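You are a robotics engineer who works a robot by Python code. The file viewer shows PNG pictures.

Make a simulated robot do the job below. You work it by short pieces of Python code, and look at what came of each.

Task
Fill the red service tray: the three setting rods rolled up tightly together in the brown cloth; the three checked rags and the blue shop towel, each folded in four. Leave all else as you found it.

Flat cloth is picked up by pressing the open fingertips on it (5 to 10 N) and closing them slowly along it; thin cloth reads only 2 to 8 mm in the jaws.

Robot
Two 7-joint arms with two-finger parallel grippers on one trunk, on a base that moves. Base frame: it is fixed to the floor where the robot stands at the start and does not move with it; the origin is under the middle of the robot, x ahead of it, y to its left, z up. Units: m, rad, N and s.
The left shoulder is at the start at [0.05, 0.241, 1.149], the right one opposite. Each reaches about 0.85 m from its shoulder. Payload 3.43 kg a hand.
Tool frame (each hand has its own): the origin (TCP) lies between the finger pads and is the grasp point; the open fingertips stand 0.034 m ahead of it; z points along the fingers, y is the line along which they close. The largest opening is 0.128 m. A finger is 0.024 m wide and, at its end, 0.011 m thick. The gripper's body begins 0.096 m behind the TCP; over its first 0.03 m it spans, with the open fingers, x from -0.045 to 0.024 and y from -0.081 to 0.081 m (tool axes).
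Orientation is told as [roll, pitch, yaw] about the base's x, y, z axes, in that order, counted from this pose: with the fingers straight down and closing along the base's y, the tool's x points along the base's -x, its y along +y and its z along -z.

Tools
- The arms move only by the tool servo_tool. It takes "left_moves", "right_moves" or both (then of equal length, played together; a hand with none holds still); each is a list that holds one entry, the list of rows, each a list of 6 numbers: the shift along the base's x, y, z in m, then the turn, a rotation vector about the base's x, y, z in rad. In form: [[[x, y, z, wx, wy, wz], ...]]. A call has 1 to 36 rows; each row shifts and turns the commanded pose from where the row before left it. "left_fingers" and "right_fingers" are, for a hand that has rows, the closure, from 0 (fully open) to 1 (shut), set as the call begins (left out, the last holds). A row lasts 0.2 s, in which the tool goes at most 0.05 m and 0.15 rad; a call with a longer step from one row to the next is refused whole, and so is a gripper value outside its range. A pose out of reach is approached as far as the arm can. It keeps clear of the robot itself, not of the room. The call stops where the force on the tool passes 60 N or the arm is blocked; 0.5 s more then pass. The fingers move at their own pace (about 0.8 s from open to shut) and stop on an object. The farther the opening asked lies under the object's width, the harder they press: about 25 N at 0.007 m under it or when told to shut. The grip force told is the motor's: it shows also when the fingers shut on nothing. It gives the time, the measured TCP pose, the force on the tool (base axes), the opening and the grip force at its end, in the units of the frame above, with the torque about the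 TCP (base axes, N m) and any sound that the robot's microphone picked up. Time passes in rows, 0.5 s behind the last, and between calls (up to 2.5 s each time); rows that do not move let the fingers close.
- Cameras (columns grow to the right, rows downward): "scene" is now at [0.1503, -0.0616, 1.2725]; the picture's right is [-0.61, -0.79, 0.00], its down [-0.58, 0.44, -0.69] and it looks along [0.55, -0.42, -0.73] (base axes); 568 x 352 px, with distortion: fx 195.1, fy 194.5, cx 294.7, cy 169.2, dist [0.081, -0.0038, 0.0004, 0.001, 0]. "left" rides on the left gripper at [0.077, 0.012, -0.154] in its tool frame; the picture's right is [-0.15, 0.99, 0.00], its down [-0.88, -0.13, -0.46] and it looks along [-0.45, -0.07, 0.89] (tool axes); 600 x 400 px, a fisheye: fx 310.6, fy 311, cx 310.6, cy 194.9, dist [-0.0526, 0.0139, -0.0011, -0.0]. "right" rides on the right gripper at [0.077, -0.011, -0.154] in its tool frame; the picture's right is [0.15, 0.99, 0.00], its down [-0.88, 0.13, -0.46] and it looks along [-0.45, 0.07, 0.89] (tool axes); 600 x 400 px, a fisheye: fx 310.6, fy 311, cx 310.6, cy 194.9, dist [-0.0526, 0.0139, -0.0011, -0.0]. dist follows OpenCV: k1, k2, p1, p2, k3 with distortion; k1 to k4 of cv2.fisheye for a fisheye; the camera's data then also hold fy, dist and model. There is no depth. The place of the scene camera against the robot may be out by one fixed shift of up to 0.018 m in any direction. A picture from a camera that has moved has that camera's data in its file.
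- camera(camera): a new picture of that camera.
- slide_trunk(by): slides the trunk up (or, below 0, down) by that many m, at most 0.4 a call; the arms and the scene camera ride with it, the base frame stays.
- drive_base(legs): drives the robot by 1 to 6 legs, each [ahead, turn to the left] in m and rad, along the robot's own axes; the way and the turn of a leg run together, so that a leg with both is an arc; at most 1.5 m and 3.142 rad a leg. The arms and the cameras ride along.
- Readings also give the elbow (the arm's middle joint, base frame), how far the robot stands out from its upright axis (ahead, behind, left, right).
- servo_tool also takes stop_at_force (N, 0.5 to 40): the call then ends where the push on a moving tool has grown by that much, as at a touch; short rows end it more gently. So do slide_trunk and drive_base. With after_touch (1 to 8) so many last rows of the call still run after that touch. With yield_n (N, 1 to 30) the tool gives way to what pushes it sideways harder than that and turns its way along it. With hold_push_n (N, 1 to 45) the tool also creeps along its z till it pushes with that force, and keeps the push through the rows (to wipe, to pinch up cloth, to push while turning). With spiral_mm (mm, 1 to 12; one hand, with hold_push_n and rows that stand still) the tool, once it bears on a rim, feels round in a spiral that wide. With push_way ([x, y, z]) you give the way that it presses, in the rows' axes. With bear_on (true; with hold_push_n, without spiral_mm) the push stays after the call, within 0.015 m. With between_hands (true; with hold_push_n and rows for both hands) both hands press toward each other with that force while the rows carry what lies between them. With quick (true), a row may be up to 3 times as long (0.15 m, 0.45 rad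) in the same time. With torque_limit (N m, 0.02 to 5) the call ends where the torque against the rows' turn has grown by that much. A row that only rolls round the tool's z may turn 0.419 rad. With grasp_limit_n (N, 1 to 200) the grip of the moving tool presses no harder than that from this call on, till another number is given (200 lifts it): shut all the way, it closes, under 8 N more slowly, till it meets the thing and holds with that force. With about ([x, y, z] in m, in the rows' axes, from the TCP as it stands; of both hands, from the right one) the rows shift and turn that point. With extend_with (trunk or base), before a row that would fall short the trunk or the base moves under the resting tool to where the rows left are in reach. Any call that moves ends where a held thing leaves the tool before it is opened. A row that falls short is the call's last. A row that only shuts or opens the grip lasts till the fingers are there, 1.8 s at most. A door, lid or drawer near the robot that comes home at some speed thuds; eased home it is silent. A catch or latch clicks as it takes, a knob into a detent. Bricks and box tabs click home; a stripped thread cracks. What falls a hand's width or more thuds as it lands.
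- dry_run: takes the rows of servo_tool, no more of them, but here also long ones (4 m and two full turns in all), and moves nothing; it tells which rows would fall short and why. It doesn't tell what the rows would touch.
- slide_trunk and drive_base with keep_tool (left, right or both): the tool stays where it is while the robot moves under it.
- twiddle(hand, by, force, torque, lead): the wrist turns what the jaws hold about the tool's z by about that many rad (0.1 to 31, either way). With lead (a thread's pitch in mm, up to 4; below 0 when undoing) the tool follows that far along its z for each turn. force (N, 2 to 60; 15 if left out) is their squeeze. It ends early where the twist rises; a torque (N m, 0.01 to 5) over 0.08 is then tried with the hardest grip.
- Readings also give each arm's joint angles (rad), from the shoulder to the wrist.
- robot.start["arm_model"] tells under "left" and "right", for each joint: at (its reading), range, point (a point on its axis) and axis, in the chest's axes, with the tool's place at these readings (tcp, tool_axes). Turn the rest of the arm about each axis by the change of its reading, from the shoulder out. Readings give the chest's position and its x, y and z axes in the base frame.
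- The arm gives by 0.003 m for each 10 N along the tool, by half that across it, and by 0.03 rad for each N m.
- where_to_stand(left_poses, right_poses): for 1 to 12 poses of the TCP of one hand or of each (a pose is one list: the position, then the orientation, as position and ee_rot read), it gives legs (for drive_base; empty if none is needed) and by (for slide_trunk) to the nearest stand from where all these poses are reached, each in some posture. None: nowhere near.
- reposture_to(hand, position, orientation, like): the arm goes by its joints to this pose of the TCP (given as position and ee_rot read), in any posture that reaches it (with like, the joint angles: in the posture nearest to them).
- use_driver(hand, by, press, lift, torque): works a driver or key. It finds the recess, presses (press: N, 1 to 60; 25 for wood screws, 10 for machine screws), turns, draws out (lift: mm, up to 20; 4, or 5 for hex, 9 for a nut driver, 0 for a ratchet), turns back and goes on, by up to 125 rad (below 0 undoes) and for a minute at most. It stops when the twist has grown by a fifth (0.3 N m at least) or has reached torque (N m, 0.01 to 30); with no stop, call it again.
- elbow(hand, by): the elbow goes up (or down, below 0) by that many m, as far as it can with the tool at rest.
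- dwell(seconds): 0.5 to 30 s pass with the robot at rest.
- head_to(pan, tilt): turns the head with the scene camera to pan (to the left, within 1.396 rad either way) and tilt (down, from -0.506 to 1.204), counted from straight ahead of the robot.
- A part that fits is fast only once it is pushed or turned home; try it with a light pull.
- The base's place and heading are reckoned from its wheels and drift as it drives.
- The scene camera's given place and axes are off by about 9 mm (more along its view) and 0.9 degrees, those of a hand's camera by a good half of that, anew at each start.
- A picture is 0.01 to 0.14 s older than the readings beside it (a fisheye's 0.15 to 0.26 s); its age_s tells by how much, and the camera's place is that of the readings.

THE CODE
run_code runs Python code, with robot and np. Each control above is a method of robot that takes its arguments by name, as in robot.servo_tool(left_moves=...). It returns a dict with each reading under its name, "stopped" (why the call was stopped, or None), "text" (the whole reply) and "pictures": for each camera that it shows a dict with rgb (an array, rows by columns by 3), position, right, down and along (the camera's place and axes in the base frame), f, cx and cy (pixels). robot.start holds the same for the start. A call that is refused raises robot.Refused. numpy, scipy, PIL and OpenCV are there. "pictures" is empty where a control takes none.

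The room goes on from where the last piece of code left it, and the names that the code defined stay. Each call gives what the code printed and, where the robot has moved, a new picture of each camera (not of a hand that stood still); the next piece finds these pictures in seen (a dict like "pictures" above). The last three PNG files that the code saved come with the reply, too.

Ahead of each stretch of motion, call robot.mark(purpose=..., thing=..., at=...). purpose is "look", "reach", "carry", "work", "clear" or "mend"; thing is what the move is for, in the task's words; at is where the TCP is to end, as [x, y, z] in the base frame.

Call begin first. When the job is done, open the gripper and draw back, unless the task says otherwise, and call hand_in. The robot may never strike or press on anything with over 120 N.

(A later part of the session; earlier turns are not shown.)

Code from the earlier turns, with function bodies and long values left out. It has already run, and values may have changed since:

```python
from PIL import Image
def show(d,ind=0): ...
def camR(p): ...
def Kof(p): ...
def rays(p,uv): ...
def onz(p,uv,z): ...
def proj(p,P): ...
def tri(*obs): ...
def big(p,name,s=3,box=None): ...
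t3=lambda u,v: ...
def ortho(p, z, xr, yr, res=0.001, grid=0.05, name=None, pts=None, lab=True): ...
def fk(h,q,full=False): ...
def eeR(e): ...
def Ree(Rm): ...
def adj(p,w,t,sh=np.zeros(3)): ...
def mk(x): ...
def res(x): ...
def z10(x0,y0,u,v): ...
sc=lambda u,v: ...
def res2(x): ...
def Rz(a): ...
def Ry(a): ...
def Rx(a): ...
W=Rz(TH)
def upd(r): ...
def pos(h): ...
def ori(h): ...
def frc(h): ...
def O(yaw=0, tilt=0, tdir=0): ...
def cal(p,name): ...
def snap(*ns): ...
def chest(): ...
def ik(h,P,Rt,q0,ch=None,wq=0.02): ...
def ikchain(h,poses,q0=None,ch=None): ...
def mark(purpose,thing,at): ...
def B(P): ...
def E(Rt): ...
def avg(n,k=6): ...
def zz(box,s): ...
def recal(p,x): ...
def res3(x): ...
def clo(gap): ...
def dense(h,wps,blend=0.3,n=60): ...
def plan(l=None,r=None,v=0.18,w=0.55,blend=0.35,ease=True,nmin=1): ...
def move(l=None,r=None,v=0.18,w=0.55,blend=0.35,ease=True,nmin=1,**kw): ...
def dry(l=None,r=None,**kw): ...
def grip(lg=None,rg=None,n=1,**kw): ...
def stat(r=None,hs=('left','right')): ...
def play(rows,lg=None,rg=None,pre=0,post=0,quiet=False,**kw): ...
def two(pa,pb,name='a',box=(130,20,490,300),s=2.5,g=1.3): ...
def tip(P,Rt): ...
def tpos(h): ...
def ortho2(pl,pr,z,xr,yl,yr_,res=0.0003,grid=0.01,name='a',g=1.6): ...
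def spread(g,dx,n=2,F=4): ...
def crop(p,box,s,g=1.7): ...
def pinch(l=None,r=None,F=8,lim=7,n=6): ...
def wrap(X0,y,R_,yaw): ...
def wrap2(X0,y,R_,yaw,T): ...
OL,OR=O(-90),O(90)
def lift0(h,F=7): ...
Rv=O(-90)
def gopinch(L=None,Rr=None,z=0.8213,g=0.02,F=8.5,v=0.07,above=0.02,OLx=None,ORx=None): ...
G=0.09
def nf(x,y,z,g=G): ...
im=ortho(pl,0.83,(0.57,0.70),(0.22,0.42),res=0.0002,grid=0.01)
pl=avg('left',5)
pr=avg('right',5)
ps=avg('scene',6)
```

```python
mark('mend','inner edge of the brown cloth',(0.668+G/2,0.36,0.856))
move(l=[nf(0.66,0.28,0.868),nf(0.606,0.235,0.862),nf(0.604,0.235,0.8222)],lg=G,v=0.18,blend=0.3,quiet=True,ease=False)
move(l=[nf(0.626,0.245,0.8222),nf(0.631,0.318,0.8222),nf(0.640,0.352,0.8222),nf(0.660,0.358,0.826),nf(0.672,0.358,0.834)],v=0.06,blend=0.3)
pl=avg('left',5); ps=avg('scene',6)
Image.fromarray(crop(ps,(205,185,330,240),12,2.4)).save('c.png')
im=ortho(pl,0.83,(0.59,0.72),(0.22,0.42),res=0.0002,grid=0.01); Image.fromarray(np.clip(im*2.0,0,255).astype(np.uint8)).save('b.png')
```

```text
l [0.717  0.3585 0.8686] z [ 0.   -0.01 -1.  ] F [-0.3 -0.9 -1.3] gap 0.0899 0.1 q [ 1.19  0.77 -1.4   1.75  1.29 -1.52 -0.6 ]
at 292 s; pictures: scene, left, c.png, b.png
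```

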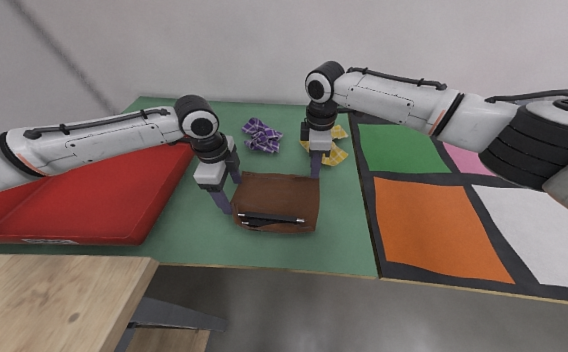

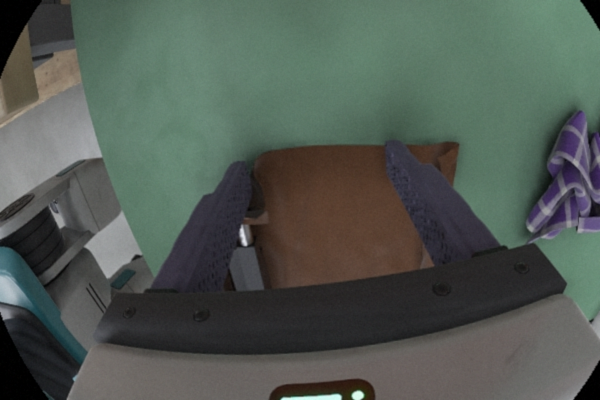

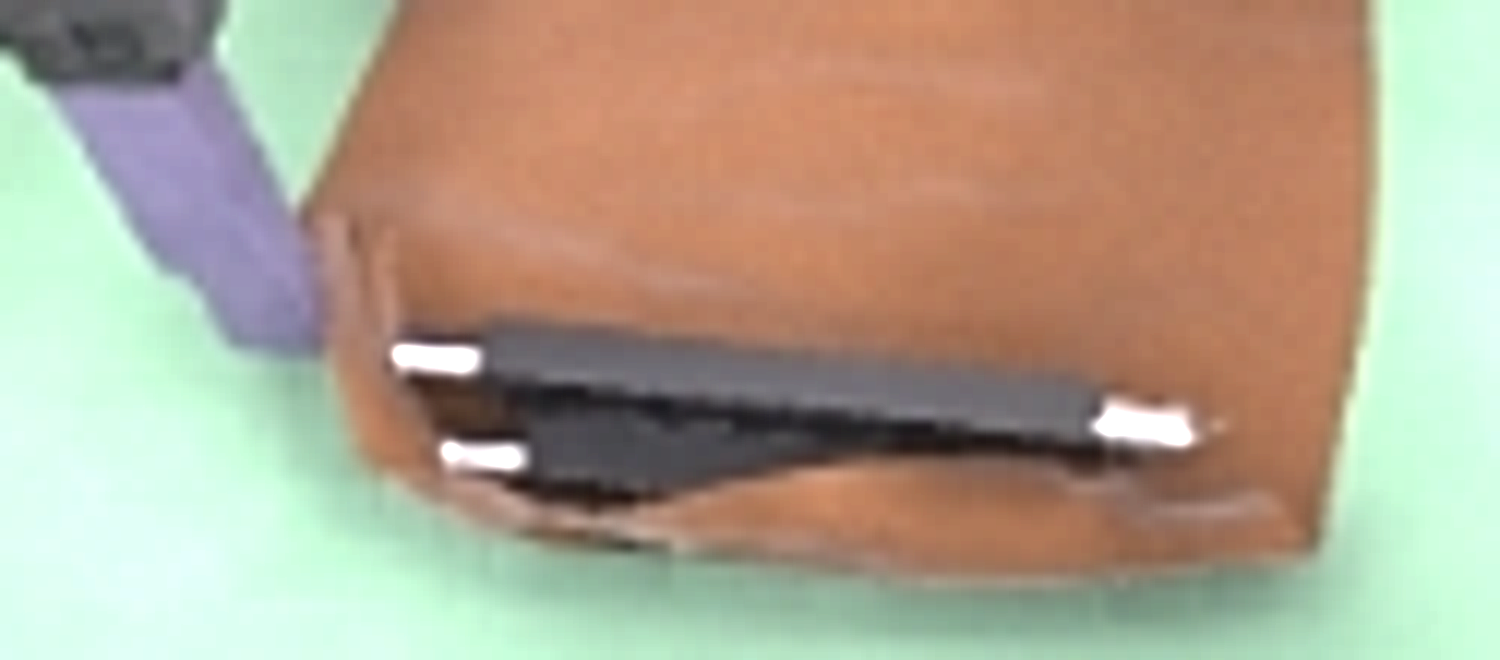

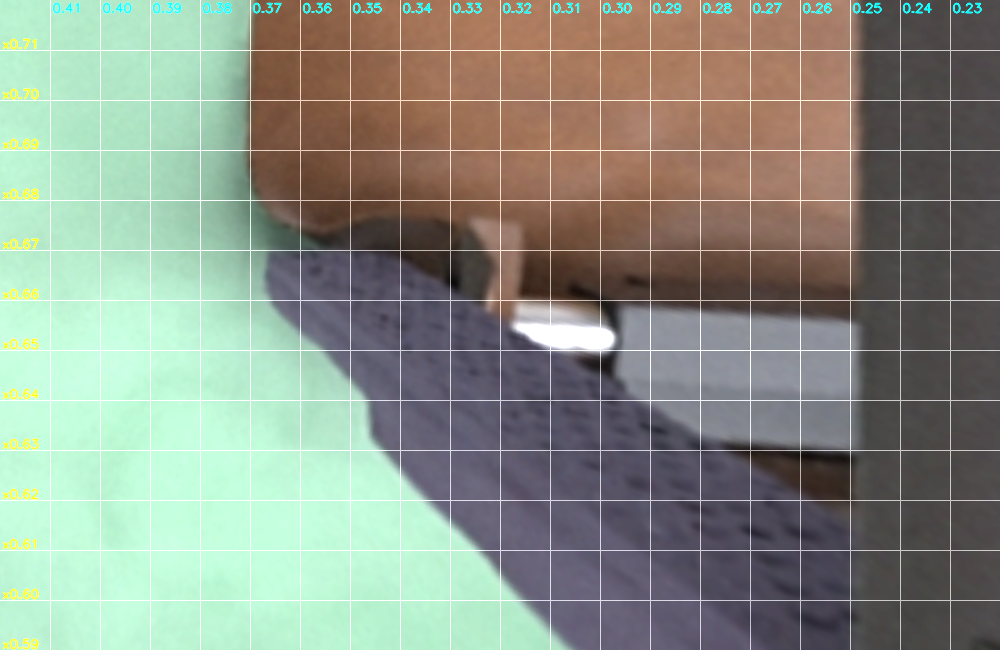

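```python
move(l=[nf(0.684,0.349,0.836),nf(0.686,0.346,0.8228)],v=0.04,blend=0.3,quiet=True)
play({'left':np.zeros((3,6))},hold_push_n=8)
pl0=avg('left',3); ps0=avg('scene',4)
move(l=[nf(0.688,0.346,0.868)],v=0.12)
pl=avg('left',5); ps=avg('scene',6)
Image.fromarray(np.vstack([crop(ps0,(205,185,330,240),10,2.4),crop(ps,(205,185,330,240),10,2.4)])).save('c.png')
Image.fromarray(np.hstack([crop(pl0,(180,110,360,300),4,2.2),crop(pl,(180,110,360,300),4,2.2)])).save('b.png')
```

```text
l [0.7304 0.3451 0.8556] z [-0.  0. -1.] F [-0.  -0.9  7.2] gap 0.0899 0.1 q [ 1.18  0.7  -1.41  1.66  1.27 -1.51 -0.61]
  l [0.7329 0.3461 0.8994] z [-0.  0. -1.] F [1.5 0.4 0.1] gap 0.0899 0.1 q [ 1.25  0.71 -1.37  1.7   1.33 -1.6  -0.6 ]
at 296 s; pictures: scene, left, c.png, b.png
```

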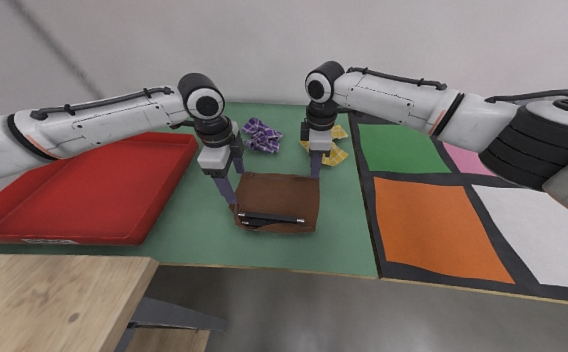

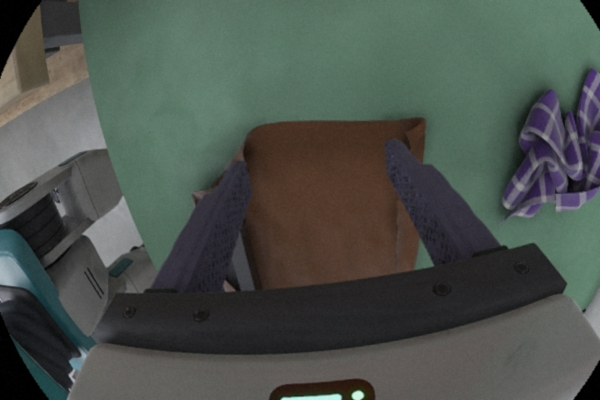

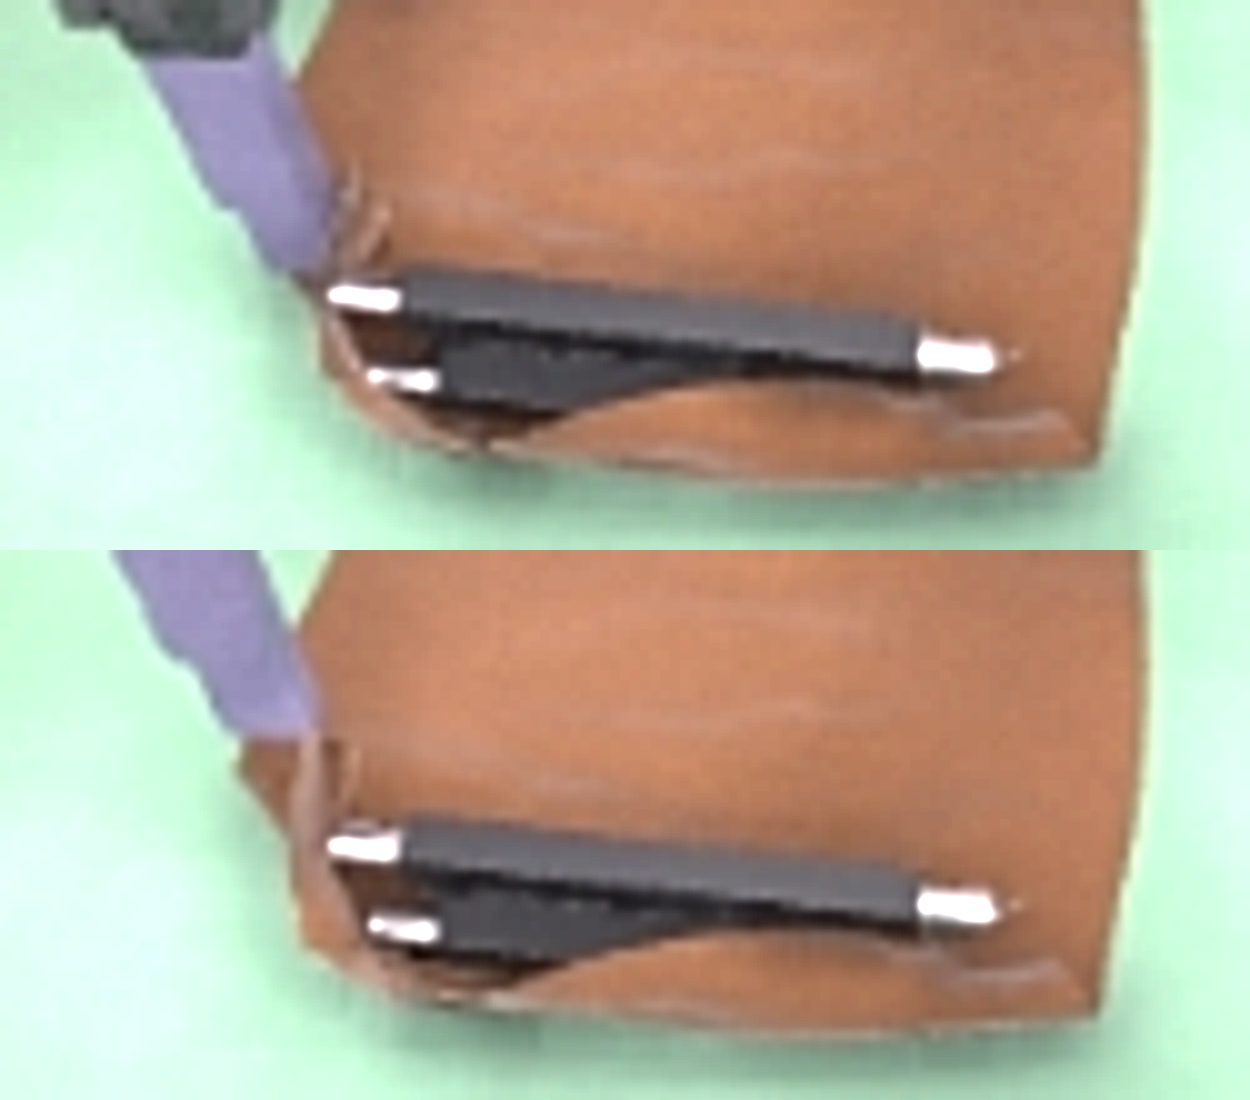

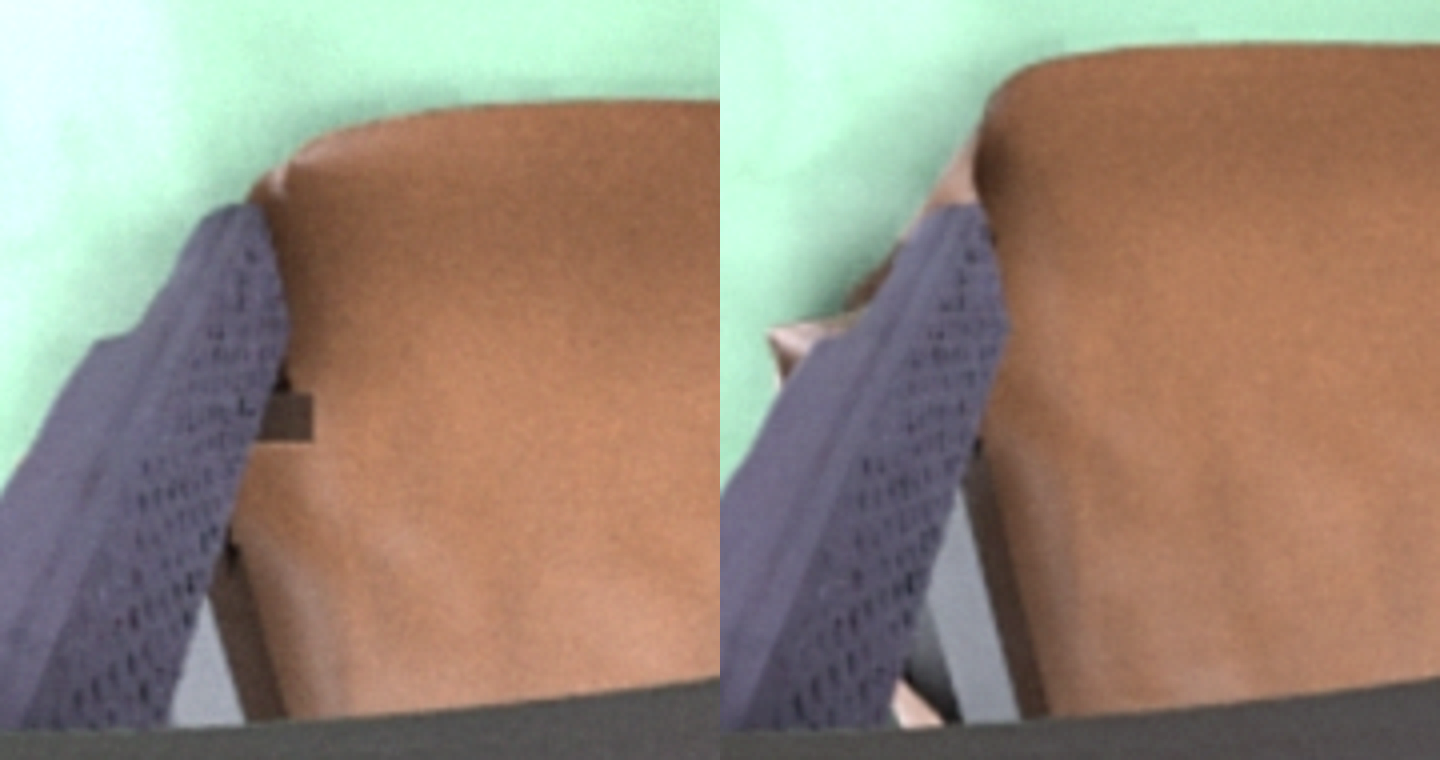

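```python
mark('reach','outer edge of the brown cloth',(0.805,0.34,0.857))
move(l=[tip((0.803,0.338,0.858),Rv)],lg=0.03,v=0.14)
pl=avg('left',5); pr=avg('right',5); ps=avg('scene',6)
Image.fromarray(crop(ps,(205,185,330,240),12,2.4)).save('c.png')
ortho2(pl,pr,0.823,(0.76,0.85),(0.27,0.38),(0.09,0.20),res=0.00014,name='a')
```

```text
l [0.8037 0.3383 0.8923] z [-0. -0. -1.] F [-0.7 -3.5  2.2] gap 0.0299 0.1 q [ 1.28  0.54 -1.36  1.33  1.32 -1.57 -0.79]
at 297 s; pictures: scene, left, c.png, a.png
```

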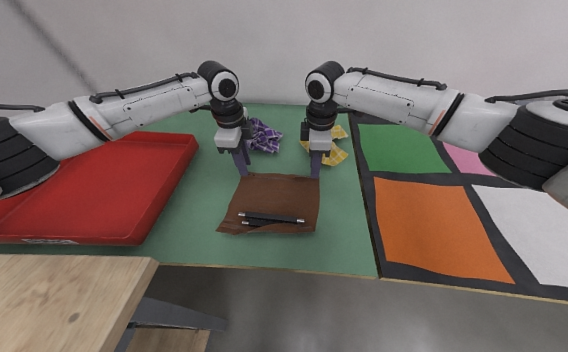

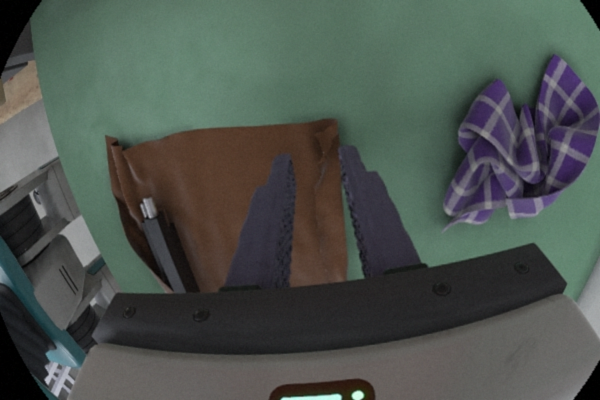

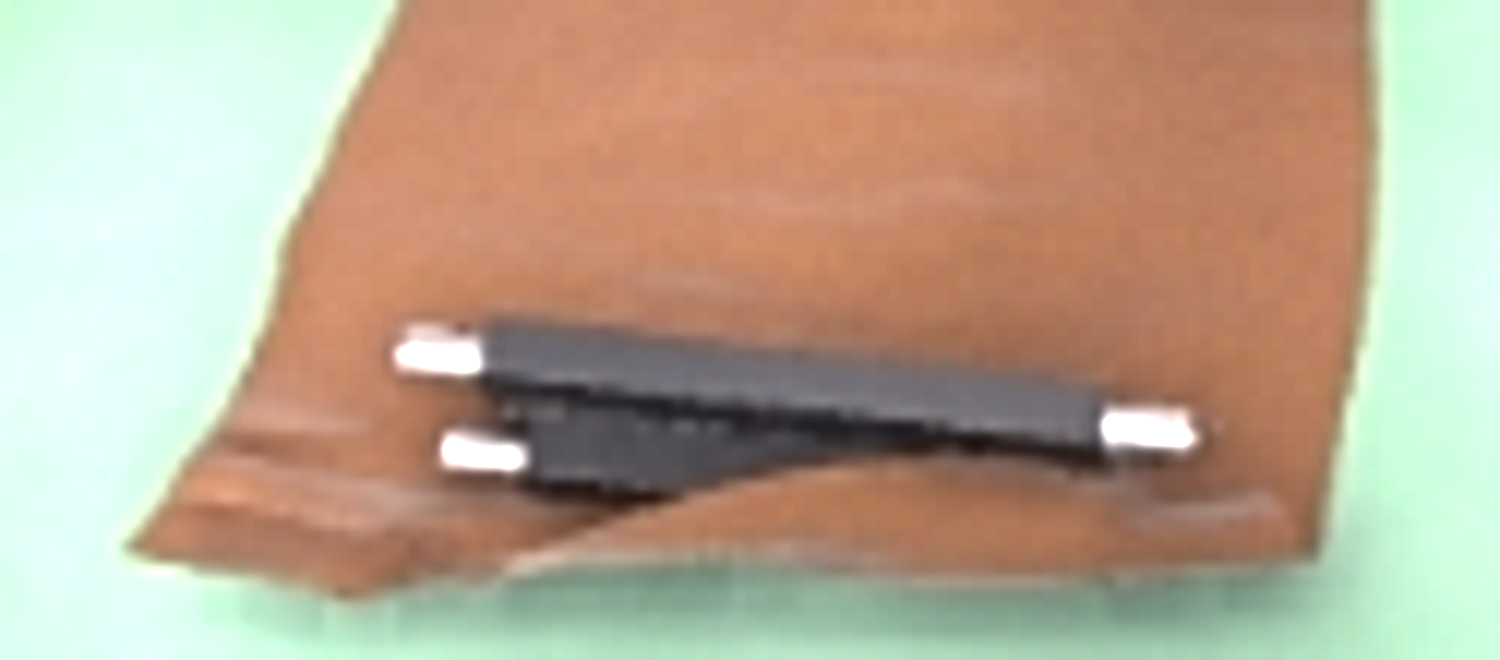

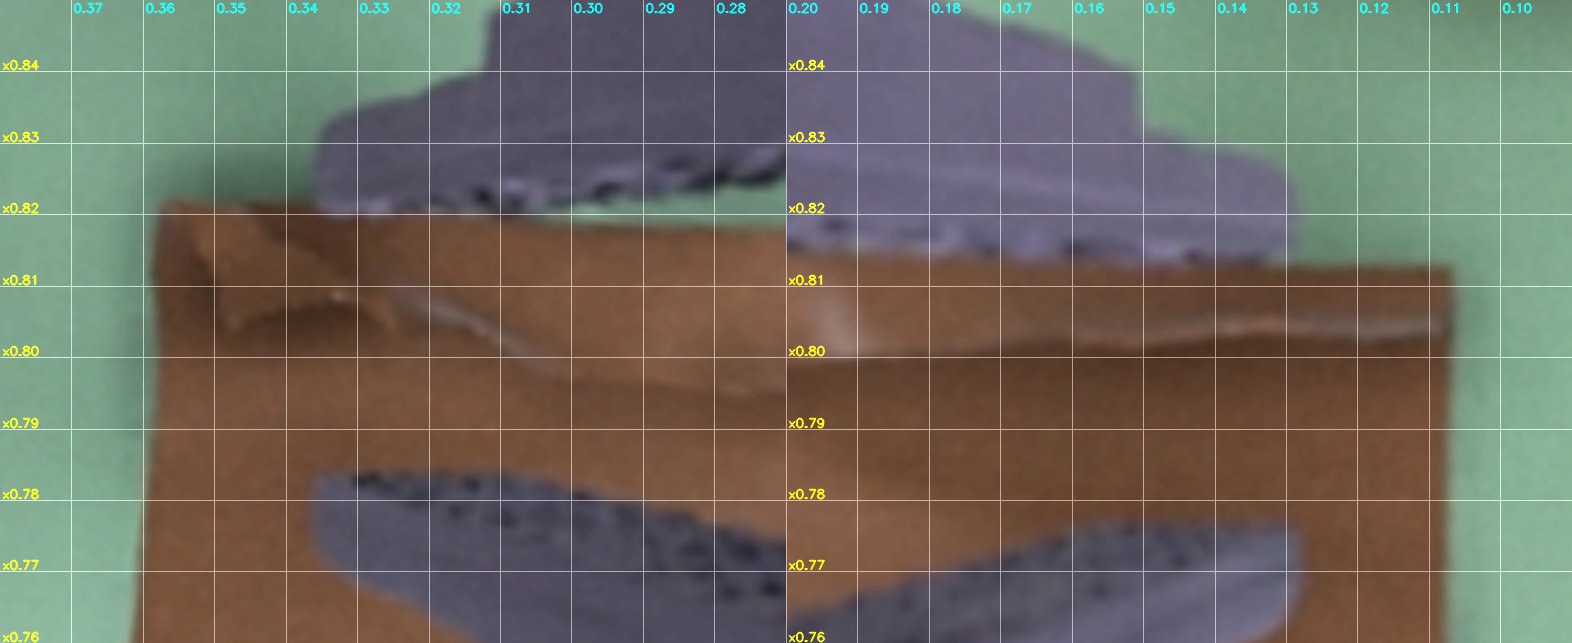

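```python
mark('mend','inner edge of the brown cloth',(0.655+G/2,0.357,0.856))
move(l=[nf(0.66,0.28,0.868),nf(0.606,0.245,0.862),nf(0.603,0.245,0.8222)],lg=G,v=0.2,blend=0.3,quiet=True,ease=False)
move(l=[nf(0.626,0.252,0.8222),nf(0.631,0.318,0.8222),nf(0.637,0.356,0.8222),nf(0.642,0.358,0.825),nf(0.645,0.358,0.840),nf(0.657,0.358,0.841),nf(0.657,0.358,0.823)],v=0.07,blend=0.2)
pl0=avg('left',4); ps0=avg('scene',6)
Image.fromarray(crop(ps0,(205,185,330,240),12,2.4)).save('c.png')
Image.fromarray(crop(pl0,(180,110,360,300),5,2.2)).save('b.png')
```

```text
l [0.7027 0.3577 0.8569] z [-0. -0. -1.] F [ 0.2 -0.4  1.3] gap 0.0897 0.0 q [ 1.16  0.78 -1.41  1.79  1.26 -1.5  -0.57]
at 302 s; pictures: scene, left, c.png, b.png
```

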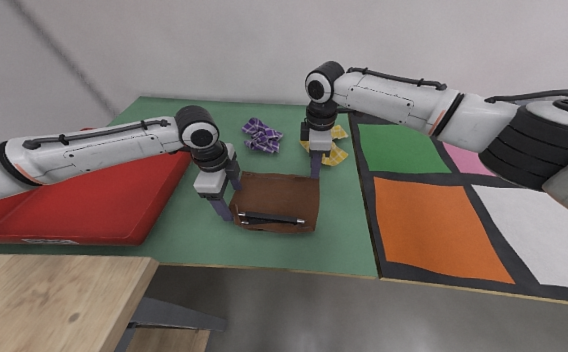

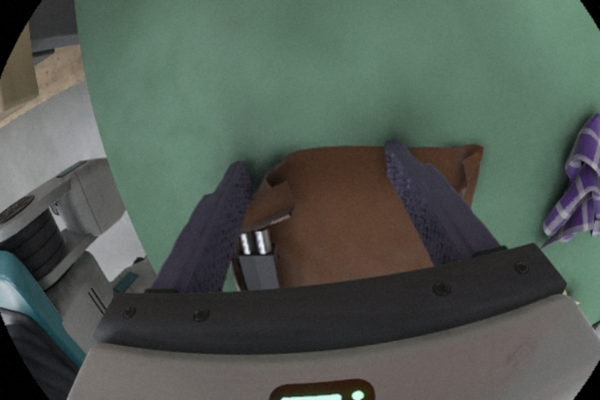

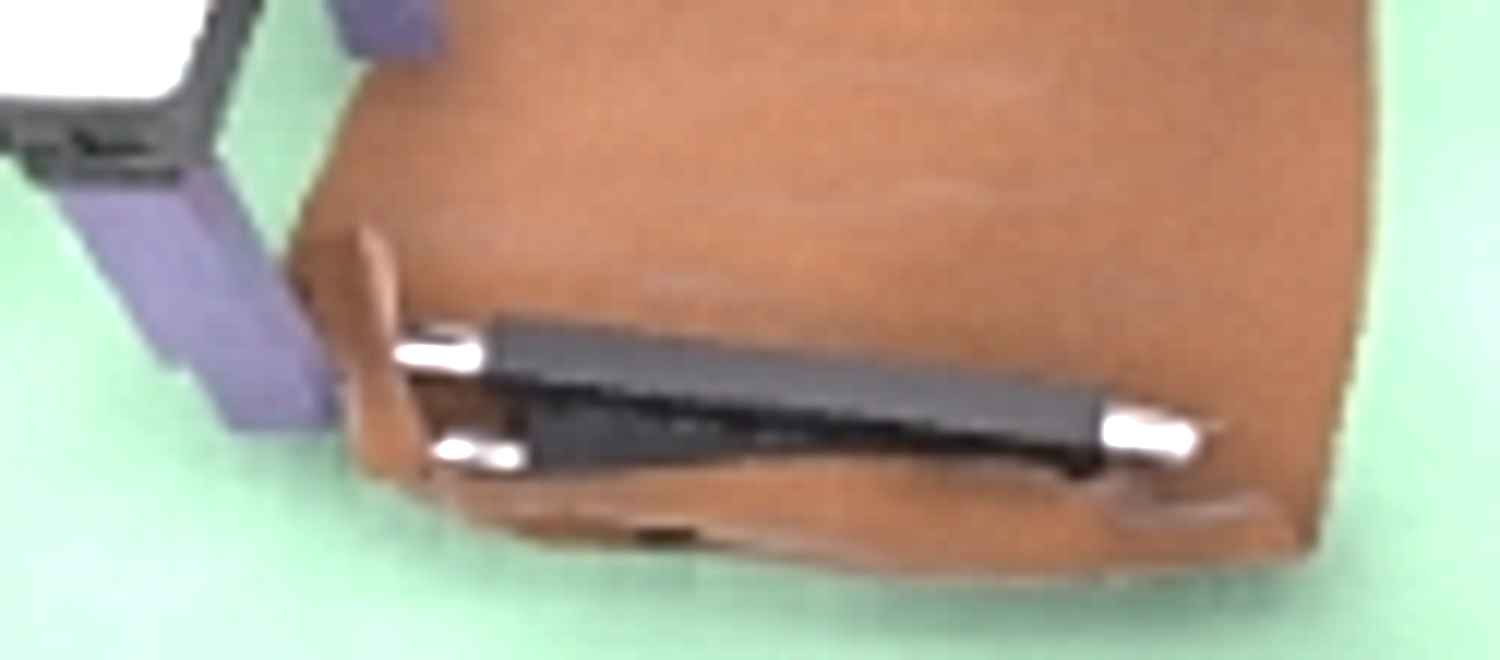

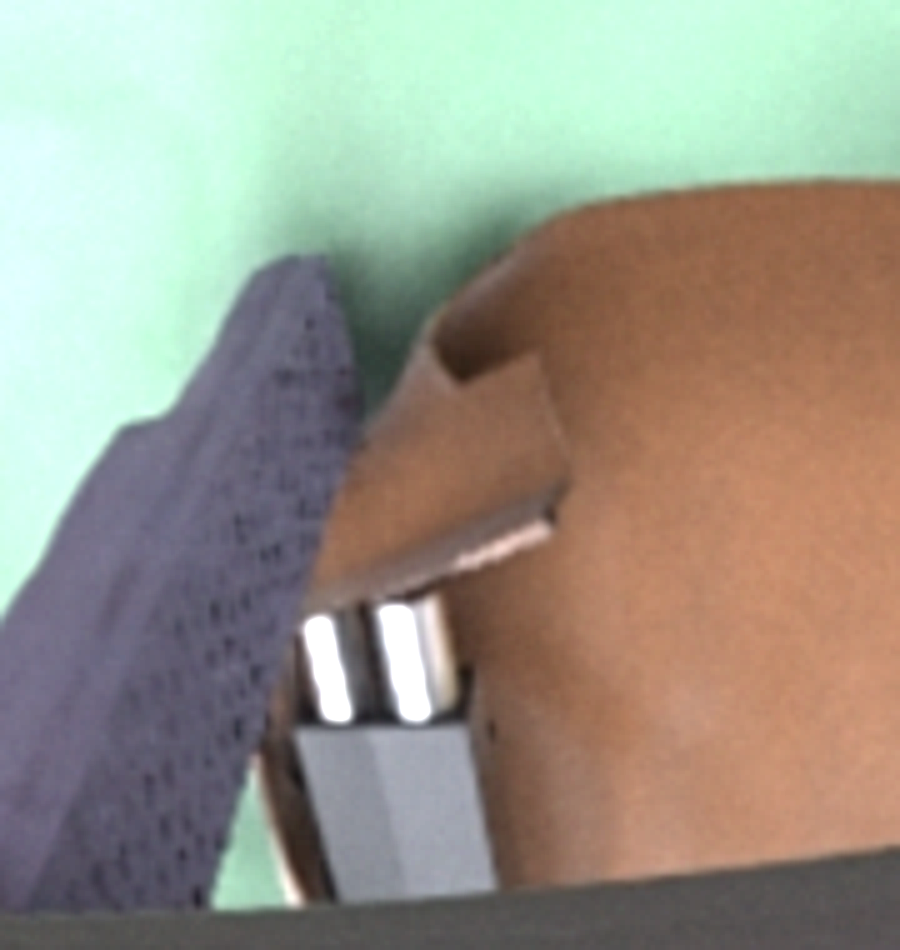

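```python
move(l=[nf(0.659,0.356,0.846),nf(0.665,0.3435,0.846),nf(0.665,0.3435,0.8235)],v=0.09,blend=0.25,quiet=True)
play({'left':np.zeros((7,6))},hold_push_n=24)
pl0=avg('left',4); ps0=avg('scene',6)
Image.fromarray(crop(ps0,(205,185,330,240),12,2.4)).save('c.png')
Image.fromarray(crop(pl0,(180,110,360,300),5,2.2)).save('b.png')
```

```text
l [0.71   0.3433 0.8554] z [-0.  0. -1.] F [-1.9 -0.3 23.7] gap 0.0897 0.2 q [ 1.16  0.73 -1.41  1.74  1.25 -1.52 -0.56]
at 305 s; pictures: scene, left, c.png, b.png
```

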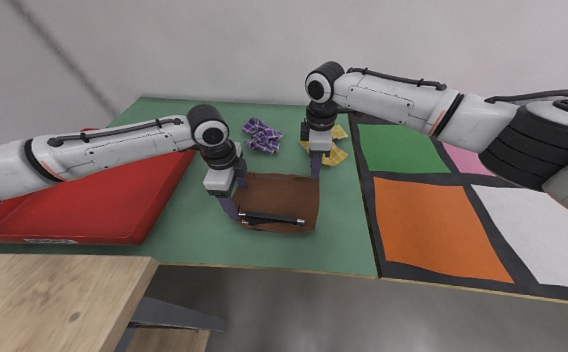

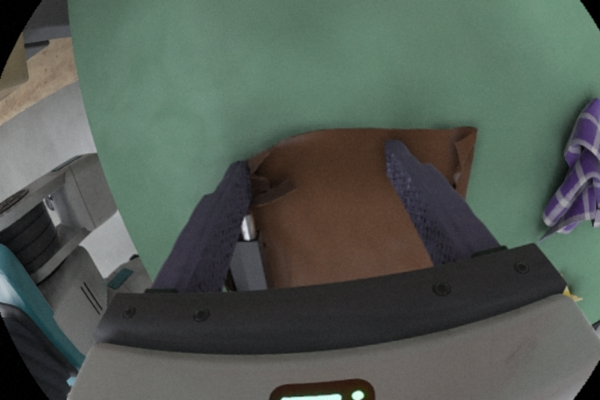

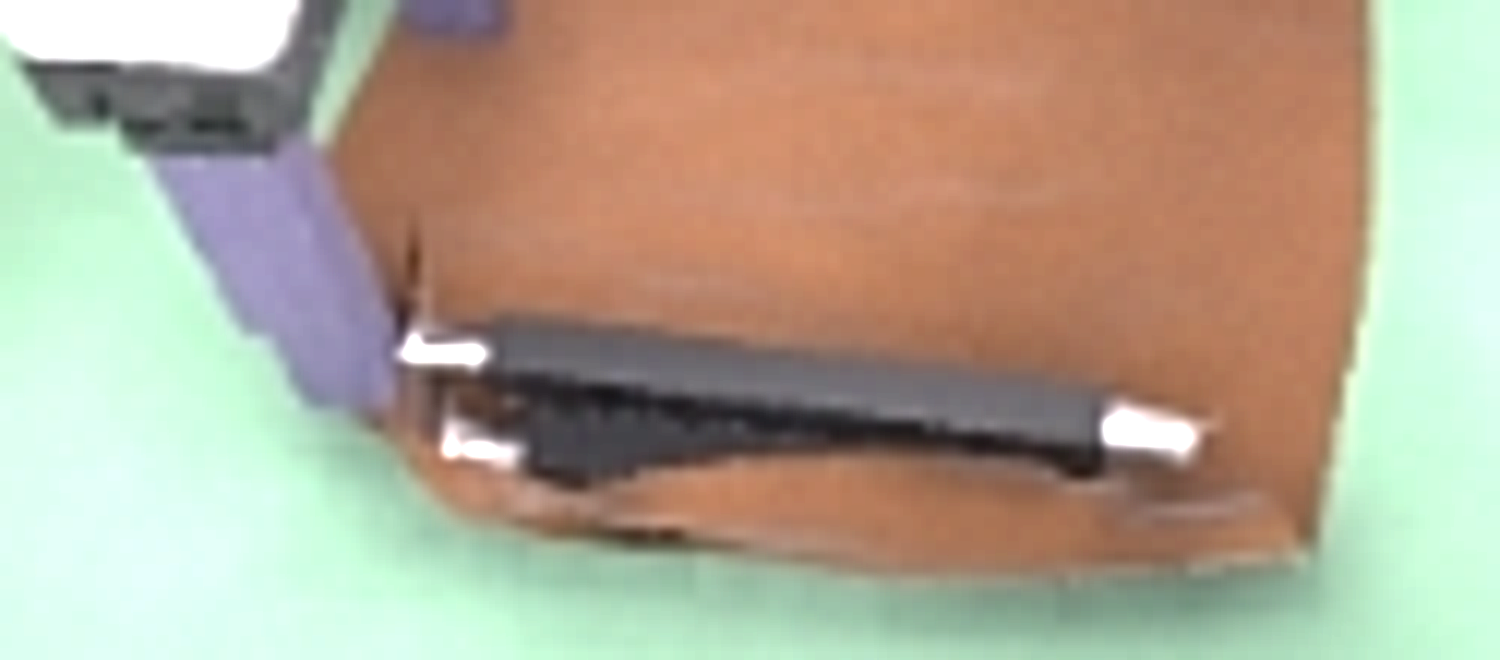

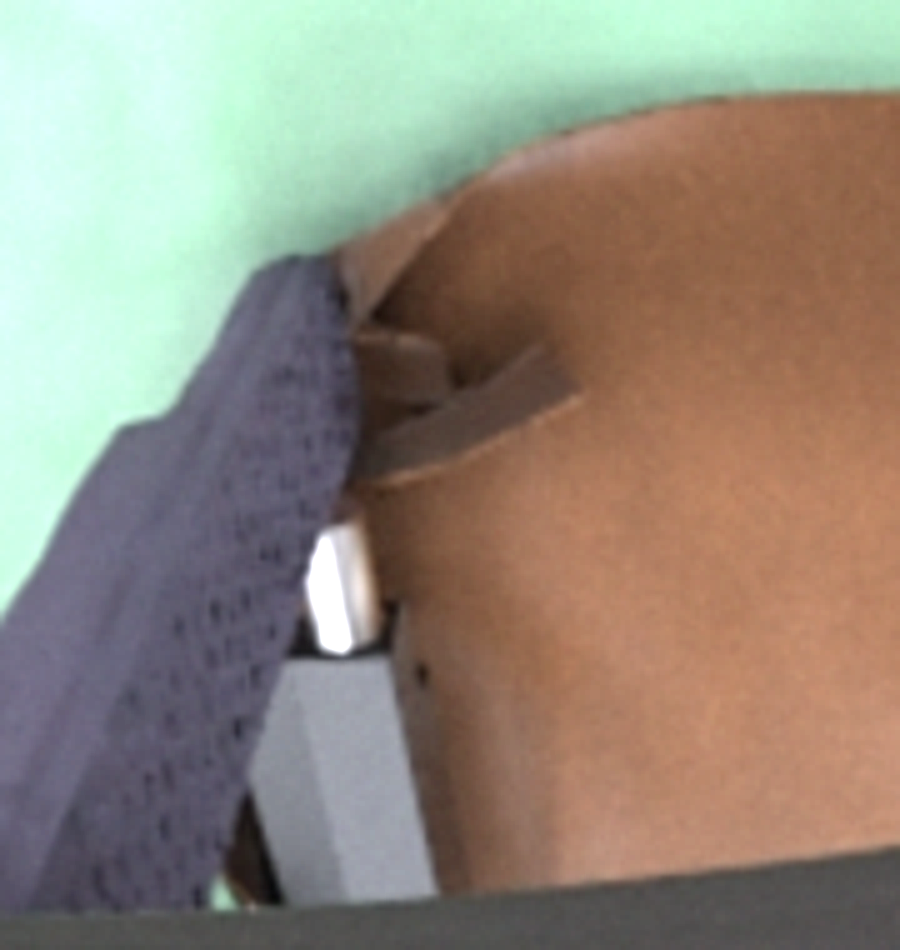

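```python
PEND={'left':0.0003*23.0,'right':0.0}
_play0=play
def play(rows,lg=None,rg=None,pre=0,post=0,quiet=False,**kw):
    rows={h:np.array(R_,float).copy() for h,R_ in rows.items()}
    if 'hold_push_n' not in kw:
        for h,R_ in rows.items():
            if PEND.get(h,0) and np.abs(R_).max()>0:
                R_[0,:3]+=-PEND[h]*(W@ori(h)[:,2]); PEND[h]=0.0
                n0=np.linalg.norm(R_[0,:3])
                if n0>0.0495:
                    ex=R_[0,:3]*(1-0.0495/n0); R_[0,:3]-=ex; R_[-1,:3]+=ex
    r=_play0(rows,lg=lg,rg=rg,pre=pre,post=post,quiet=quiet,**kw)
    if 'hold_push_n' in kw:
        for h in rows: PEND[h]=0.0003*max(0.0,float(-frc(h)@ori(h)[:,2]))
    return r
mark('reach','outer edge of the brown cloth',(0.805,0.34,0.857))
move(l=[nf(0.667,0.3435,0.856),tip((0.802,0.338,0.856),Rv)],v=0.14,blend=0.3)
grip(lg=0.03,quiet=True)
pl=avg('left',5); pr=avg('right',5); ps=avg('scene',6)
Image.fromarray(crop(ps,(205,185,330,240),12,2.4)).save('c.png')
ortho2(pl,pr,0.823,(0.76,0.85),(0.27,0.38),(0.09,0.20),res=0.00014,name='a')
```

```text
l [0.8019 0.3389 0.8869] z [-0.   -0.01 -1.  ] F [-0.9 -1.2  0.2] gap 0.0897 0.1 q [ 1.26  0.54 -1.35  1.34  1.31 -1.56 -0.79]
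at 308 s; pictures: scene, left, c.png, a.png
```

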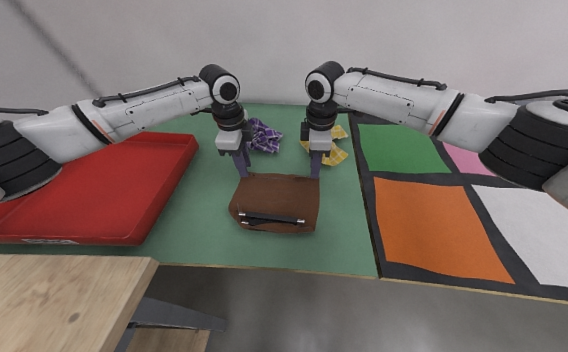

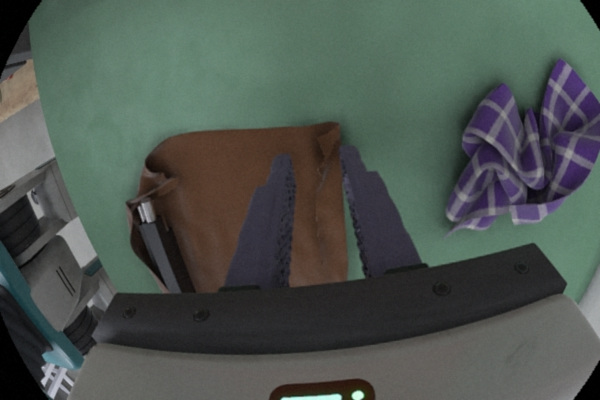

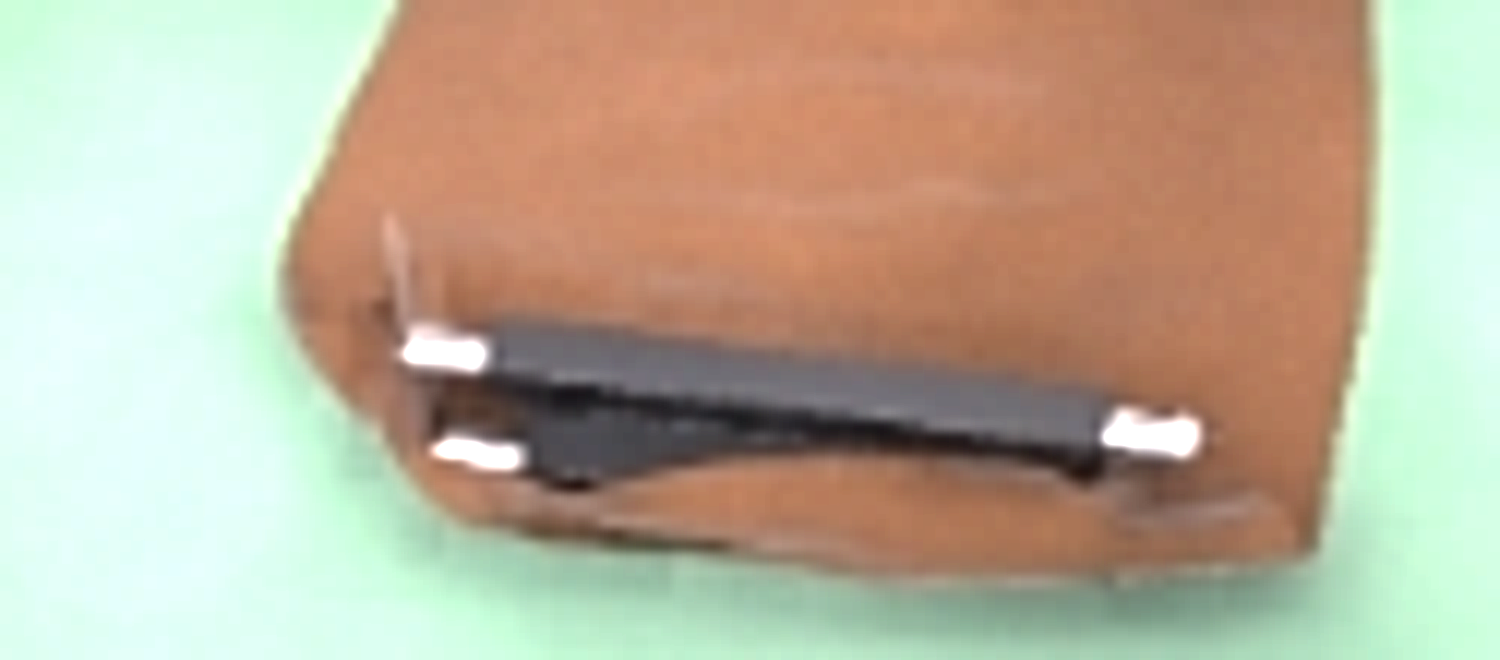

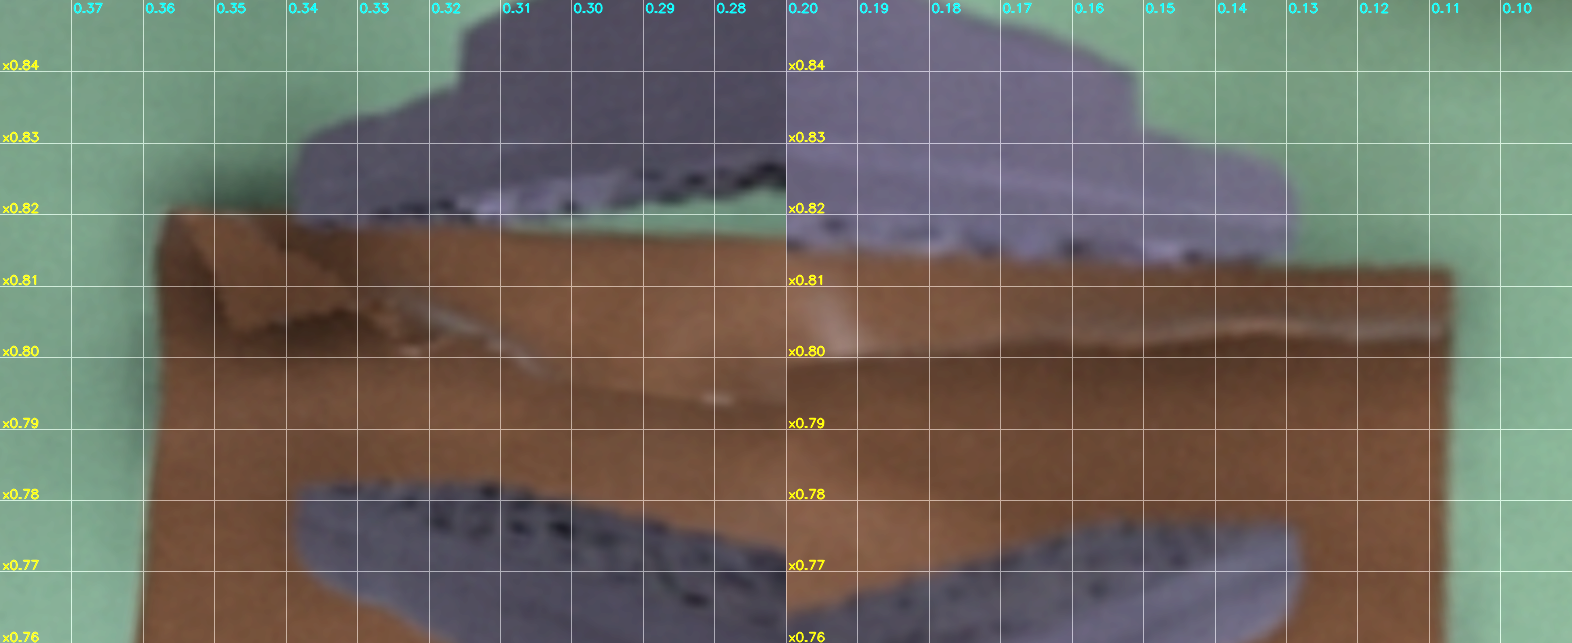

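```python
gopinch((0.805,0.3385),(0.798,0.1255),above=0.016)
```

```text
l [0.8058 0.3378 0.8559] z [ 0.01 -0.01 -1.  ] F [-0.  -0.3  9.5] gap 0.0057 7.7 q [ 1.22  0.52 -1.36  1.29  1.26 -1.5  -0.82]
  r [0.7981 0.1261 0.8553] z [ 0.01  0.   -1.  ] F [-0.6  1.2  7.9] gap 0.0023 13.3 q [ 1.31  0.12 -1.52  1.05  1.33 -1.45 -0.63]
at 313 s; pictures: scene, right, left
```

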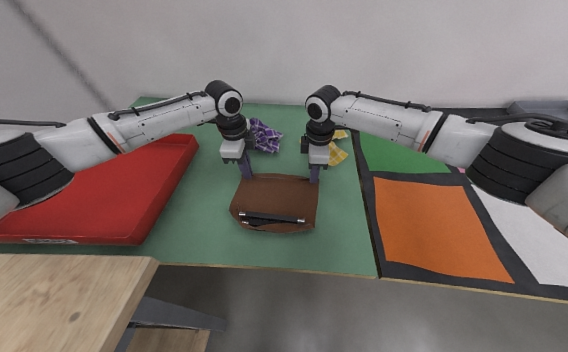

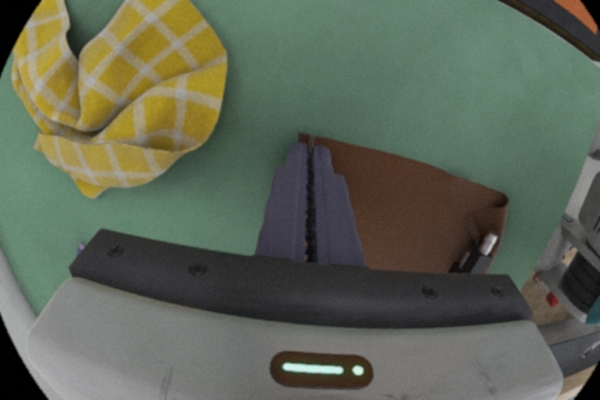

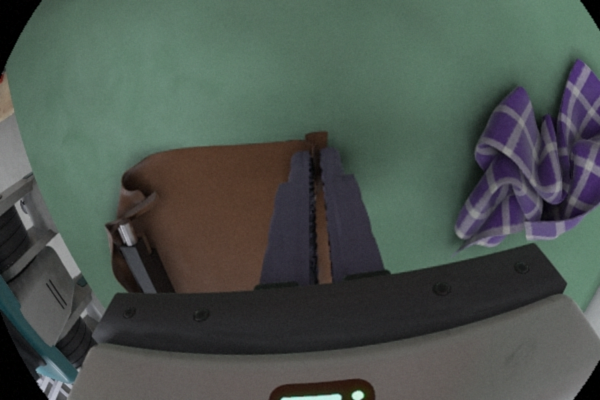

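```python
PEND={'left':0.0038,'right':0.0032}
mark('work','brown cloth round the rods',(0.555,0.355,0.875))
Lp=[tip((0.785,0.340,0.872),Rv),tip((0.735,0.343,0.922),Rv),tip((0.665,0.348,0.945),O(-90,5,0)),tip((0.60,0.352,0.915),O(-90,12,0)),tip((0.570,0.355,0.868),O(-90,18,0)),tip((0.562,0.356,0.842),O(-90,20,0))]
Rp=[tip((0.778,0.126,0.872),OR),tip((0.726,0.129,0.924),OR),tip((0.655,0.133,0.948),O(90,5,0)),tip((0.588,0.137,0.917),O(90,12,0)),tip((0.556,0.140,0.868),O(90,18,0)),tip((0.547,0.141,0.842),O(90,20,0))]
x=dry(l=Lp,r=Rp)
if 'every row is in reach' in x['text']:
    move(l=Lp,r=Rp,v=0.14,lg=0,rg=0,grasp_limit_n=12)
    pl=avg('left',5); pr=avg('right',5); ps=avg('scene',6)
    Image.fromarray(crop(ps,(190,190,350,290),9,2.4)).save('c.png')
    ortho2(pl,pr,0.84,(0.53,0.70),(0.25,0.40),(0.09,0.24),res=0.00022,name='a')
```

```text
DRY left hand would fall short: row 7, 8 (row 7: joint 4 at its end (1 is at the shoulder); short by 0.018 m and 0.035 rad; the last pose is in reach with the trunk moved by -0.3 m; with extend_with the robot looks for a place from which the rows are in reach)
at 313 s; pictures: scene
```

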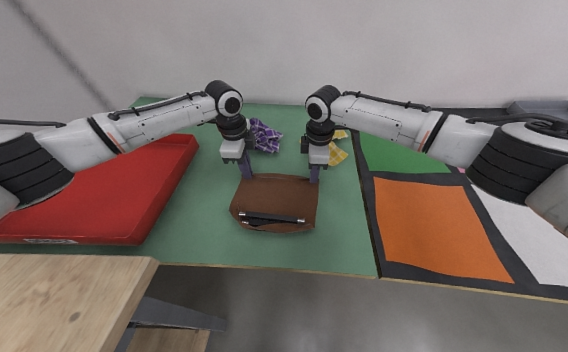

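```python
for t in (8,4,0):
    Lp=[tip((0.785,0.340,0.872),Rv),tip((0.735,0.343,0.922),Rv),tip((0.665,0.348,0.945),Rv),tip((0.60,0.352,0.915),O(-90,t/2,0)),tip((0.570,0.355,0.868),O(-90,t,0)),tip((0.562,0.356,0.842),O(-90,t,0))]
    Rp=[tip((0.778,0.126,0.872),OR),tip((0.726,0.129,0.924),OR),tip((0.655,0.133,0.948),O(90,5,0)),tip((0.588,0.137,0.917),O(90,12,0)),tip((0.556,0.140,0.868),O(90,18,0)),tip((0.547,0.141,0.842),O(90,20,0))]
    x=dry(l=Lp+[tip((0.548,0.356,0.838),O(-90,t,0))],r=Rp+[tip((0.535,0.141,0.838),O(90,20,0))])
    if 'every row is in reach' in x['text']: break
if 'every row is in reach' in x['text']:
    print(t)
    move(l=Lp,r=Rp,v=0.14,lg=0,rg=0,grasp_limit_n=12)
    pl=avg('left',5); pr=avg('right',5); ps=avg('scene',6)
    Image.fromarray(crop(ps,(190,190,350,290),9,2.4)).save('c.png')
    ortho2(pl,pr,0.84,(0.53,0.70),(0.25,0.40),(0.09,0.24),res=0.00022,name='a')
```

```text
DRY every row is in reach
8
  l [0.5561 0.3562 0.8733] z [ 0.12  0.   -0.99] F [-0.6 -1.7  2.8] gap 0.0021 12.2 q [ 1.    1.02 -1.42  2.46  1.   -1.56 -0.16]
  r [0.535  0.1411 0.8728] z [ 0.33  0.   -0.94] F [0.7 1.8 0. ] gap 0.0023 13.1 q [ 1.27  0.18 -1.81  2.27  0.86 -1.72  0.54]
at 318 s; pictures: scene, right, left, c.png, a.png
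```

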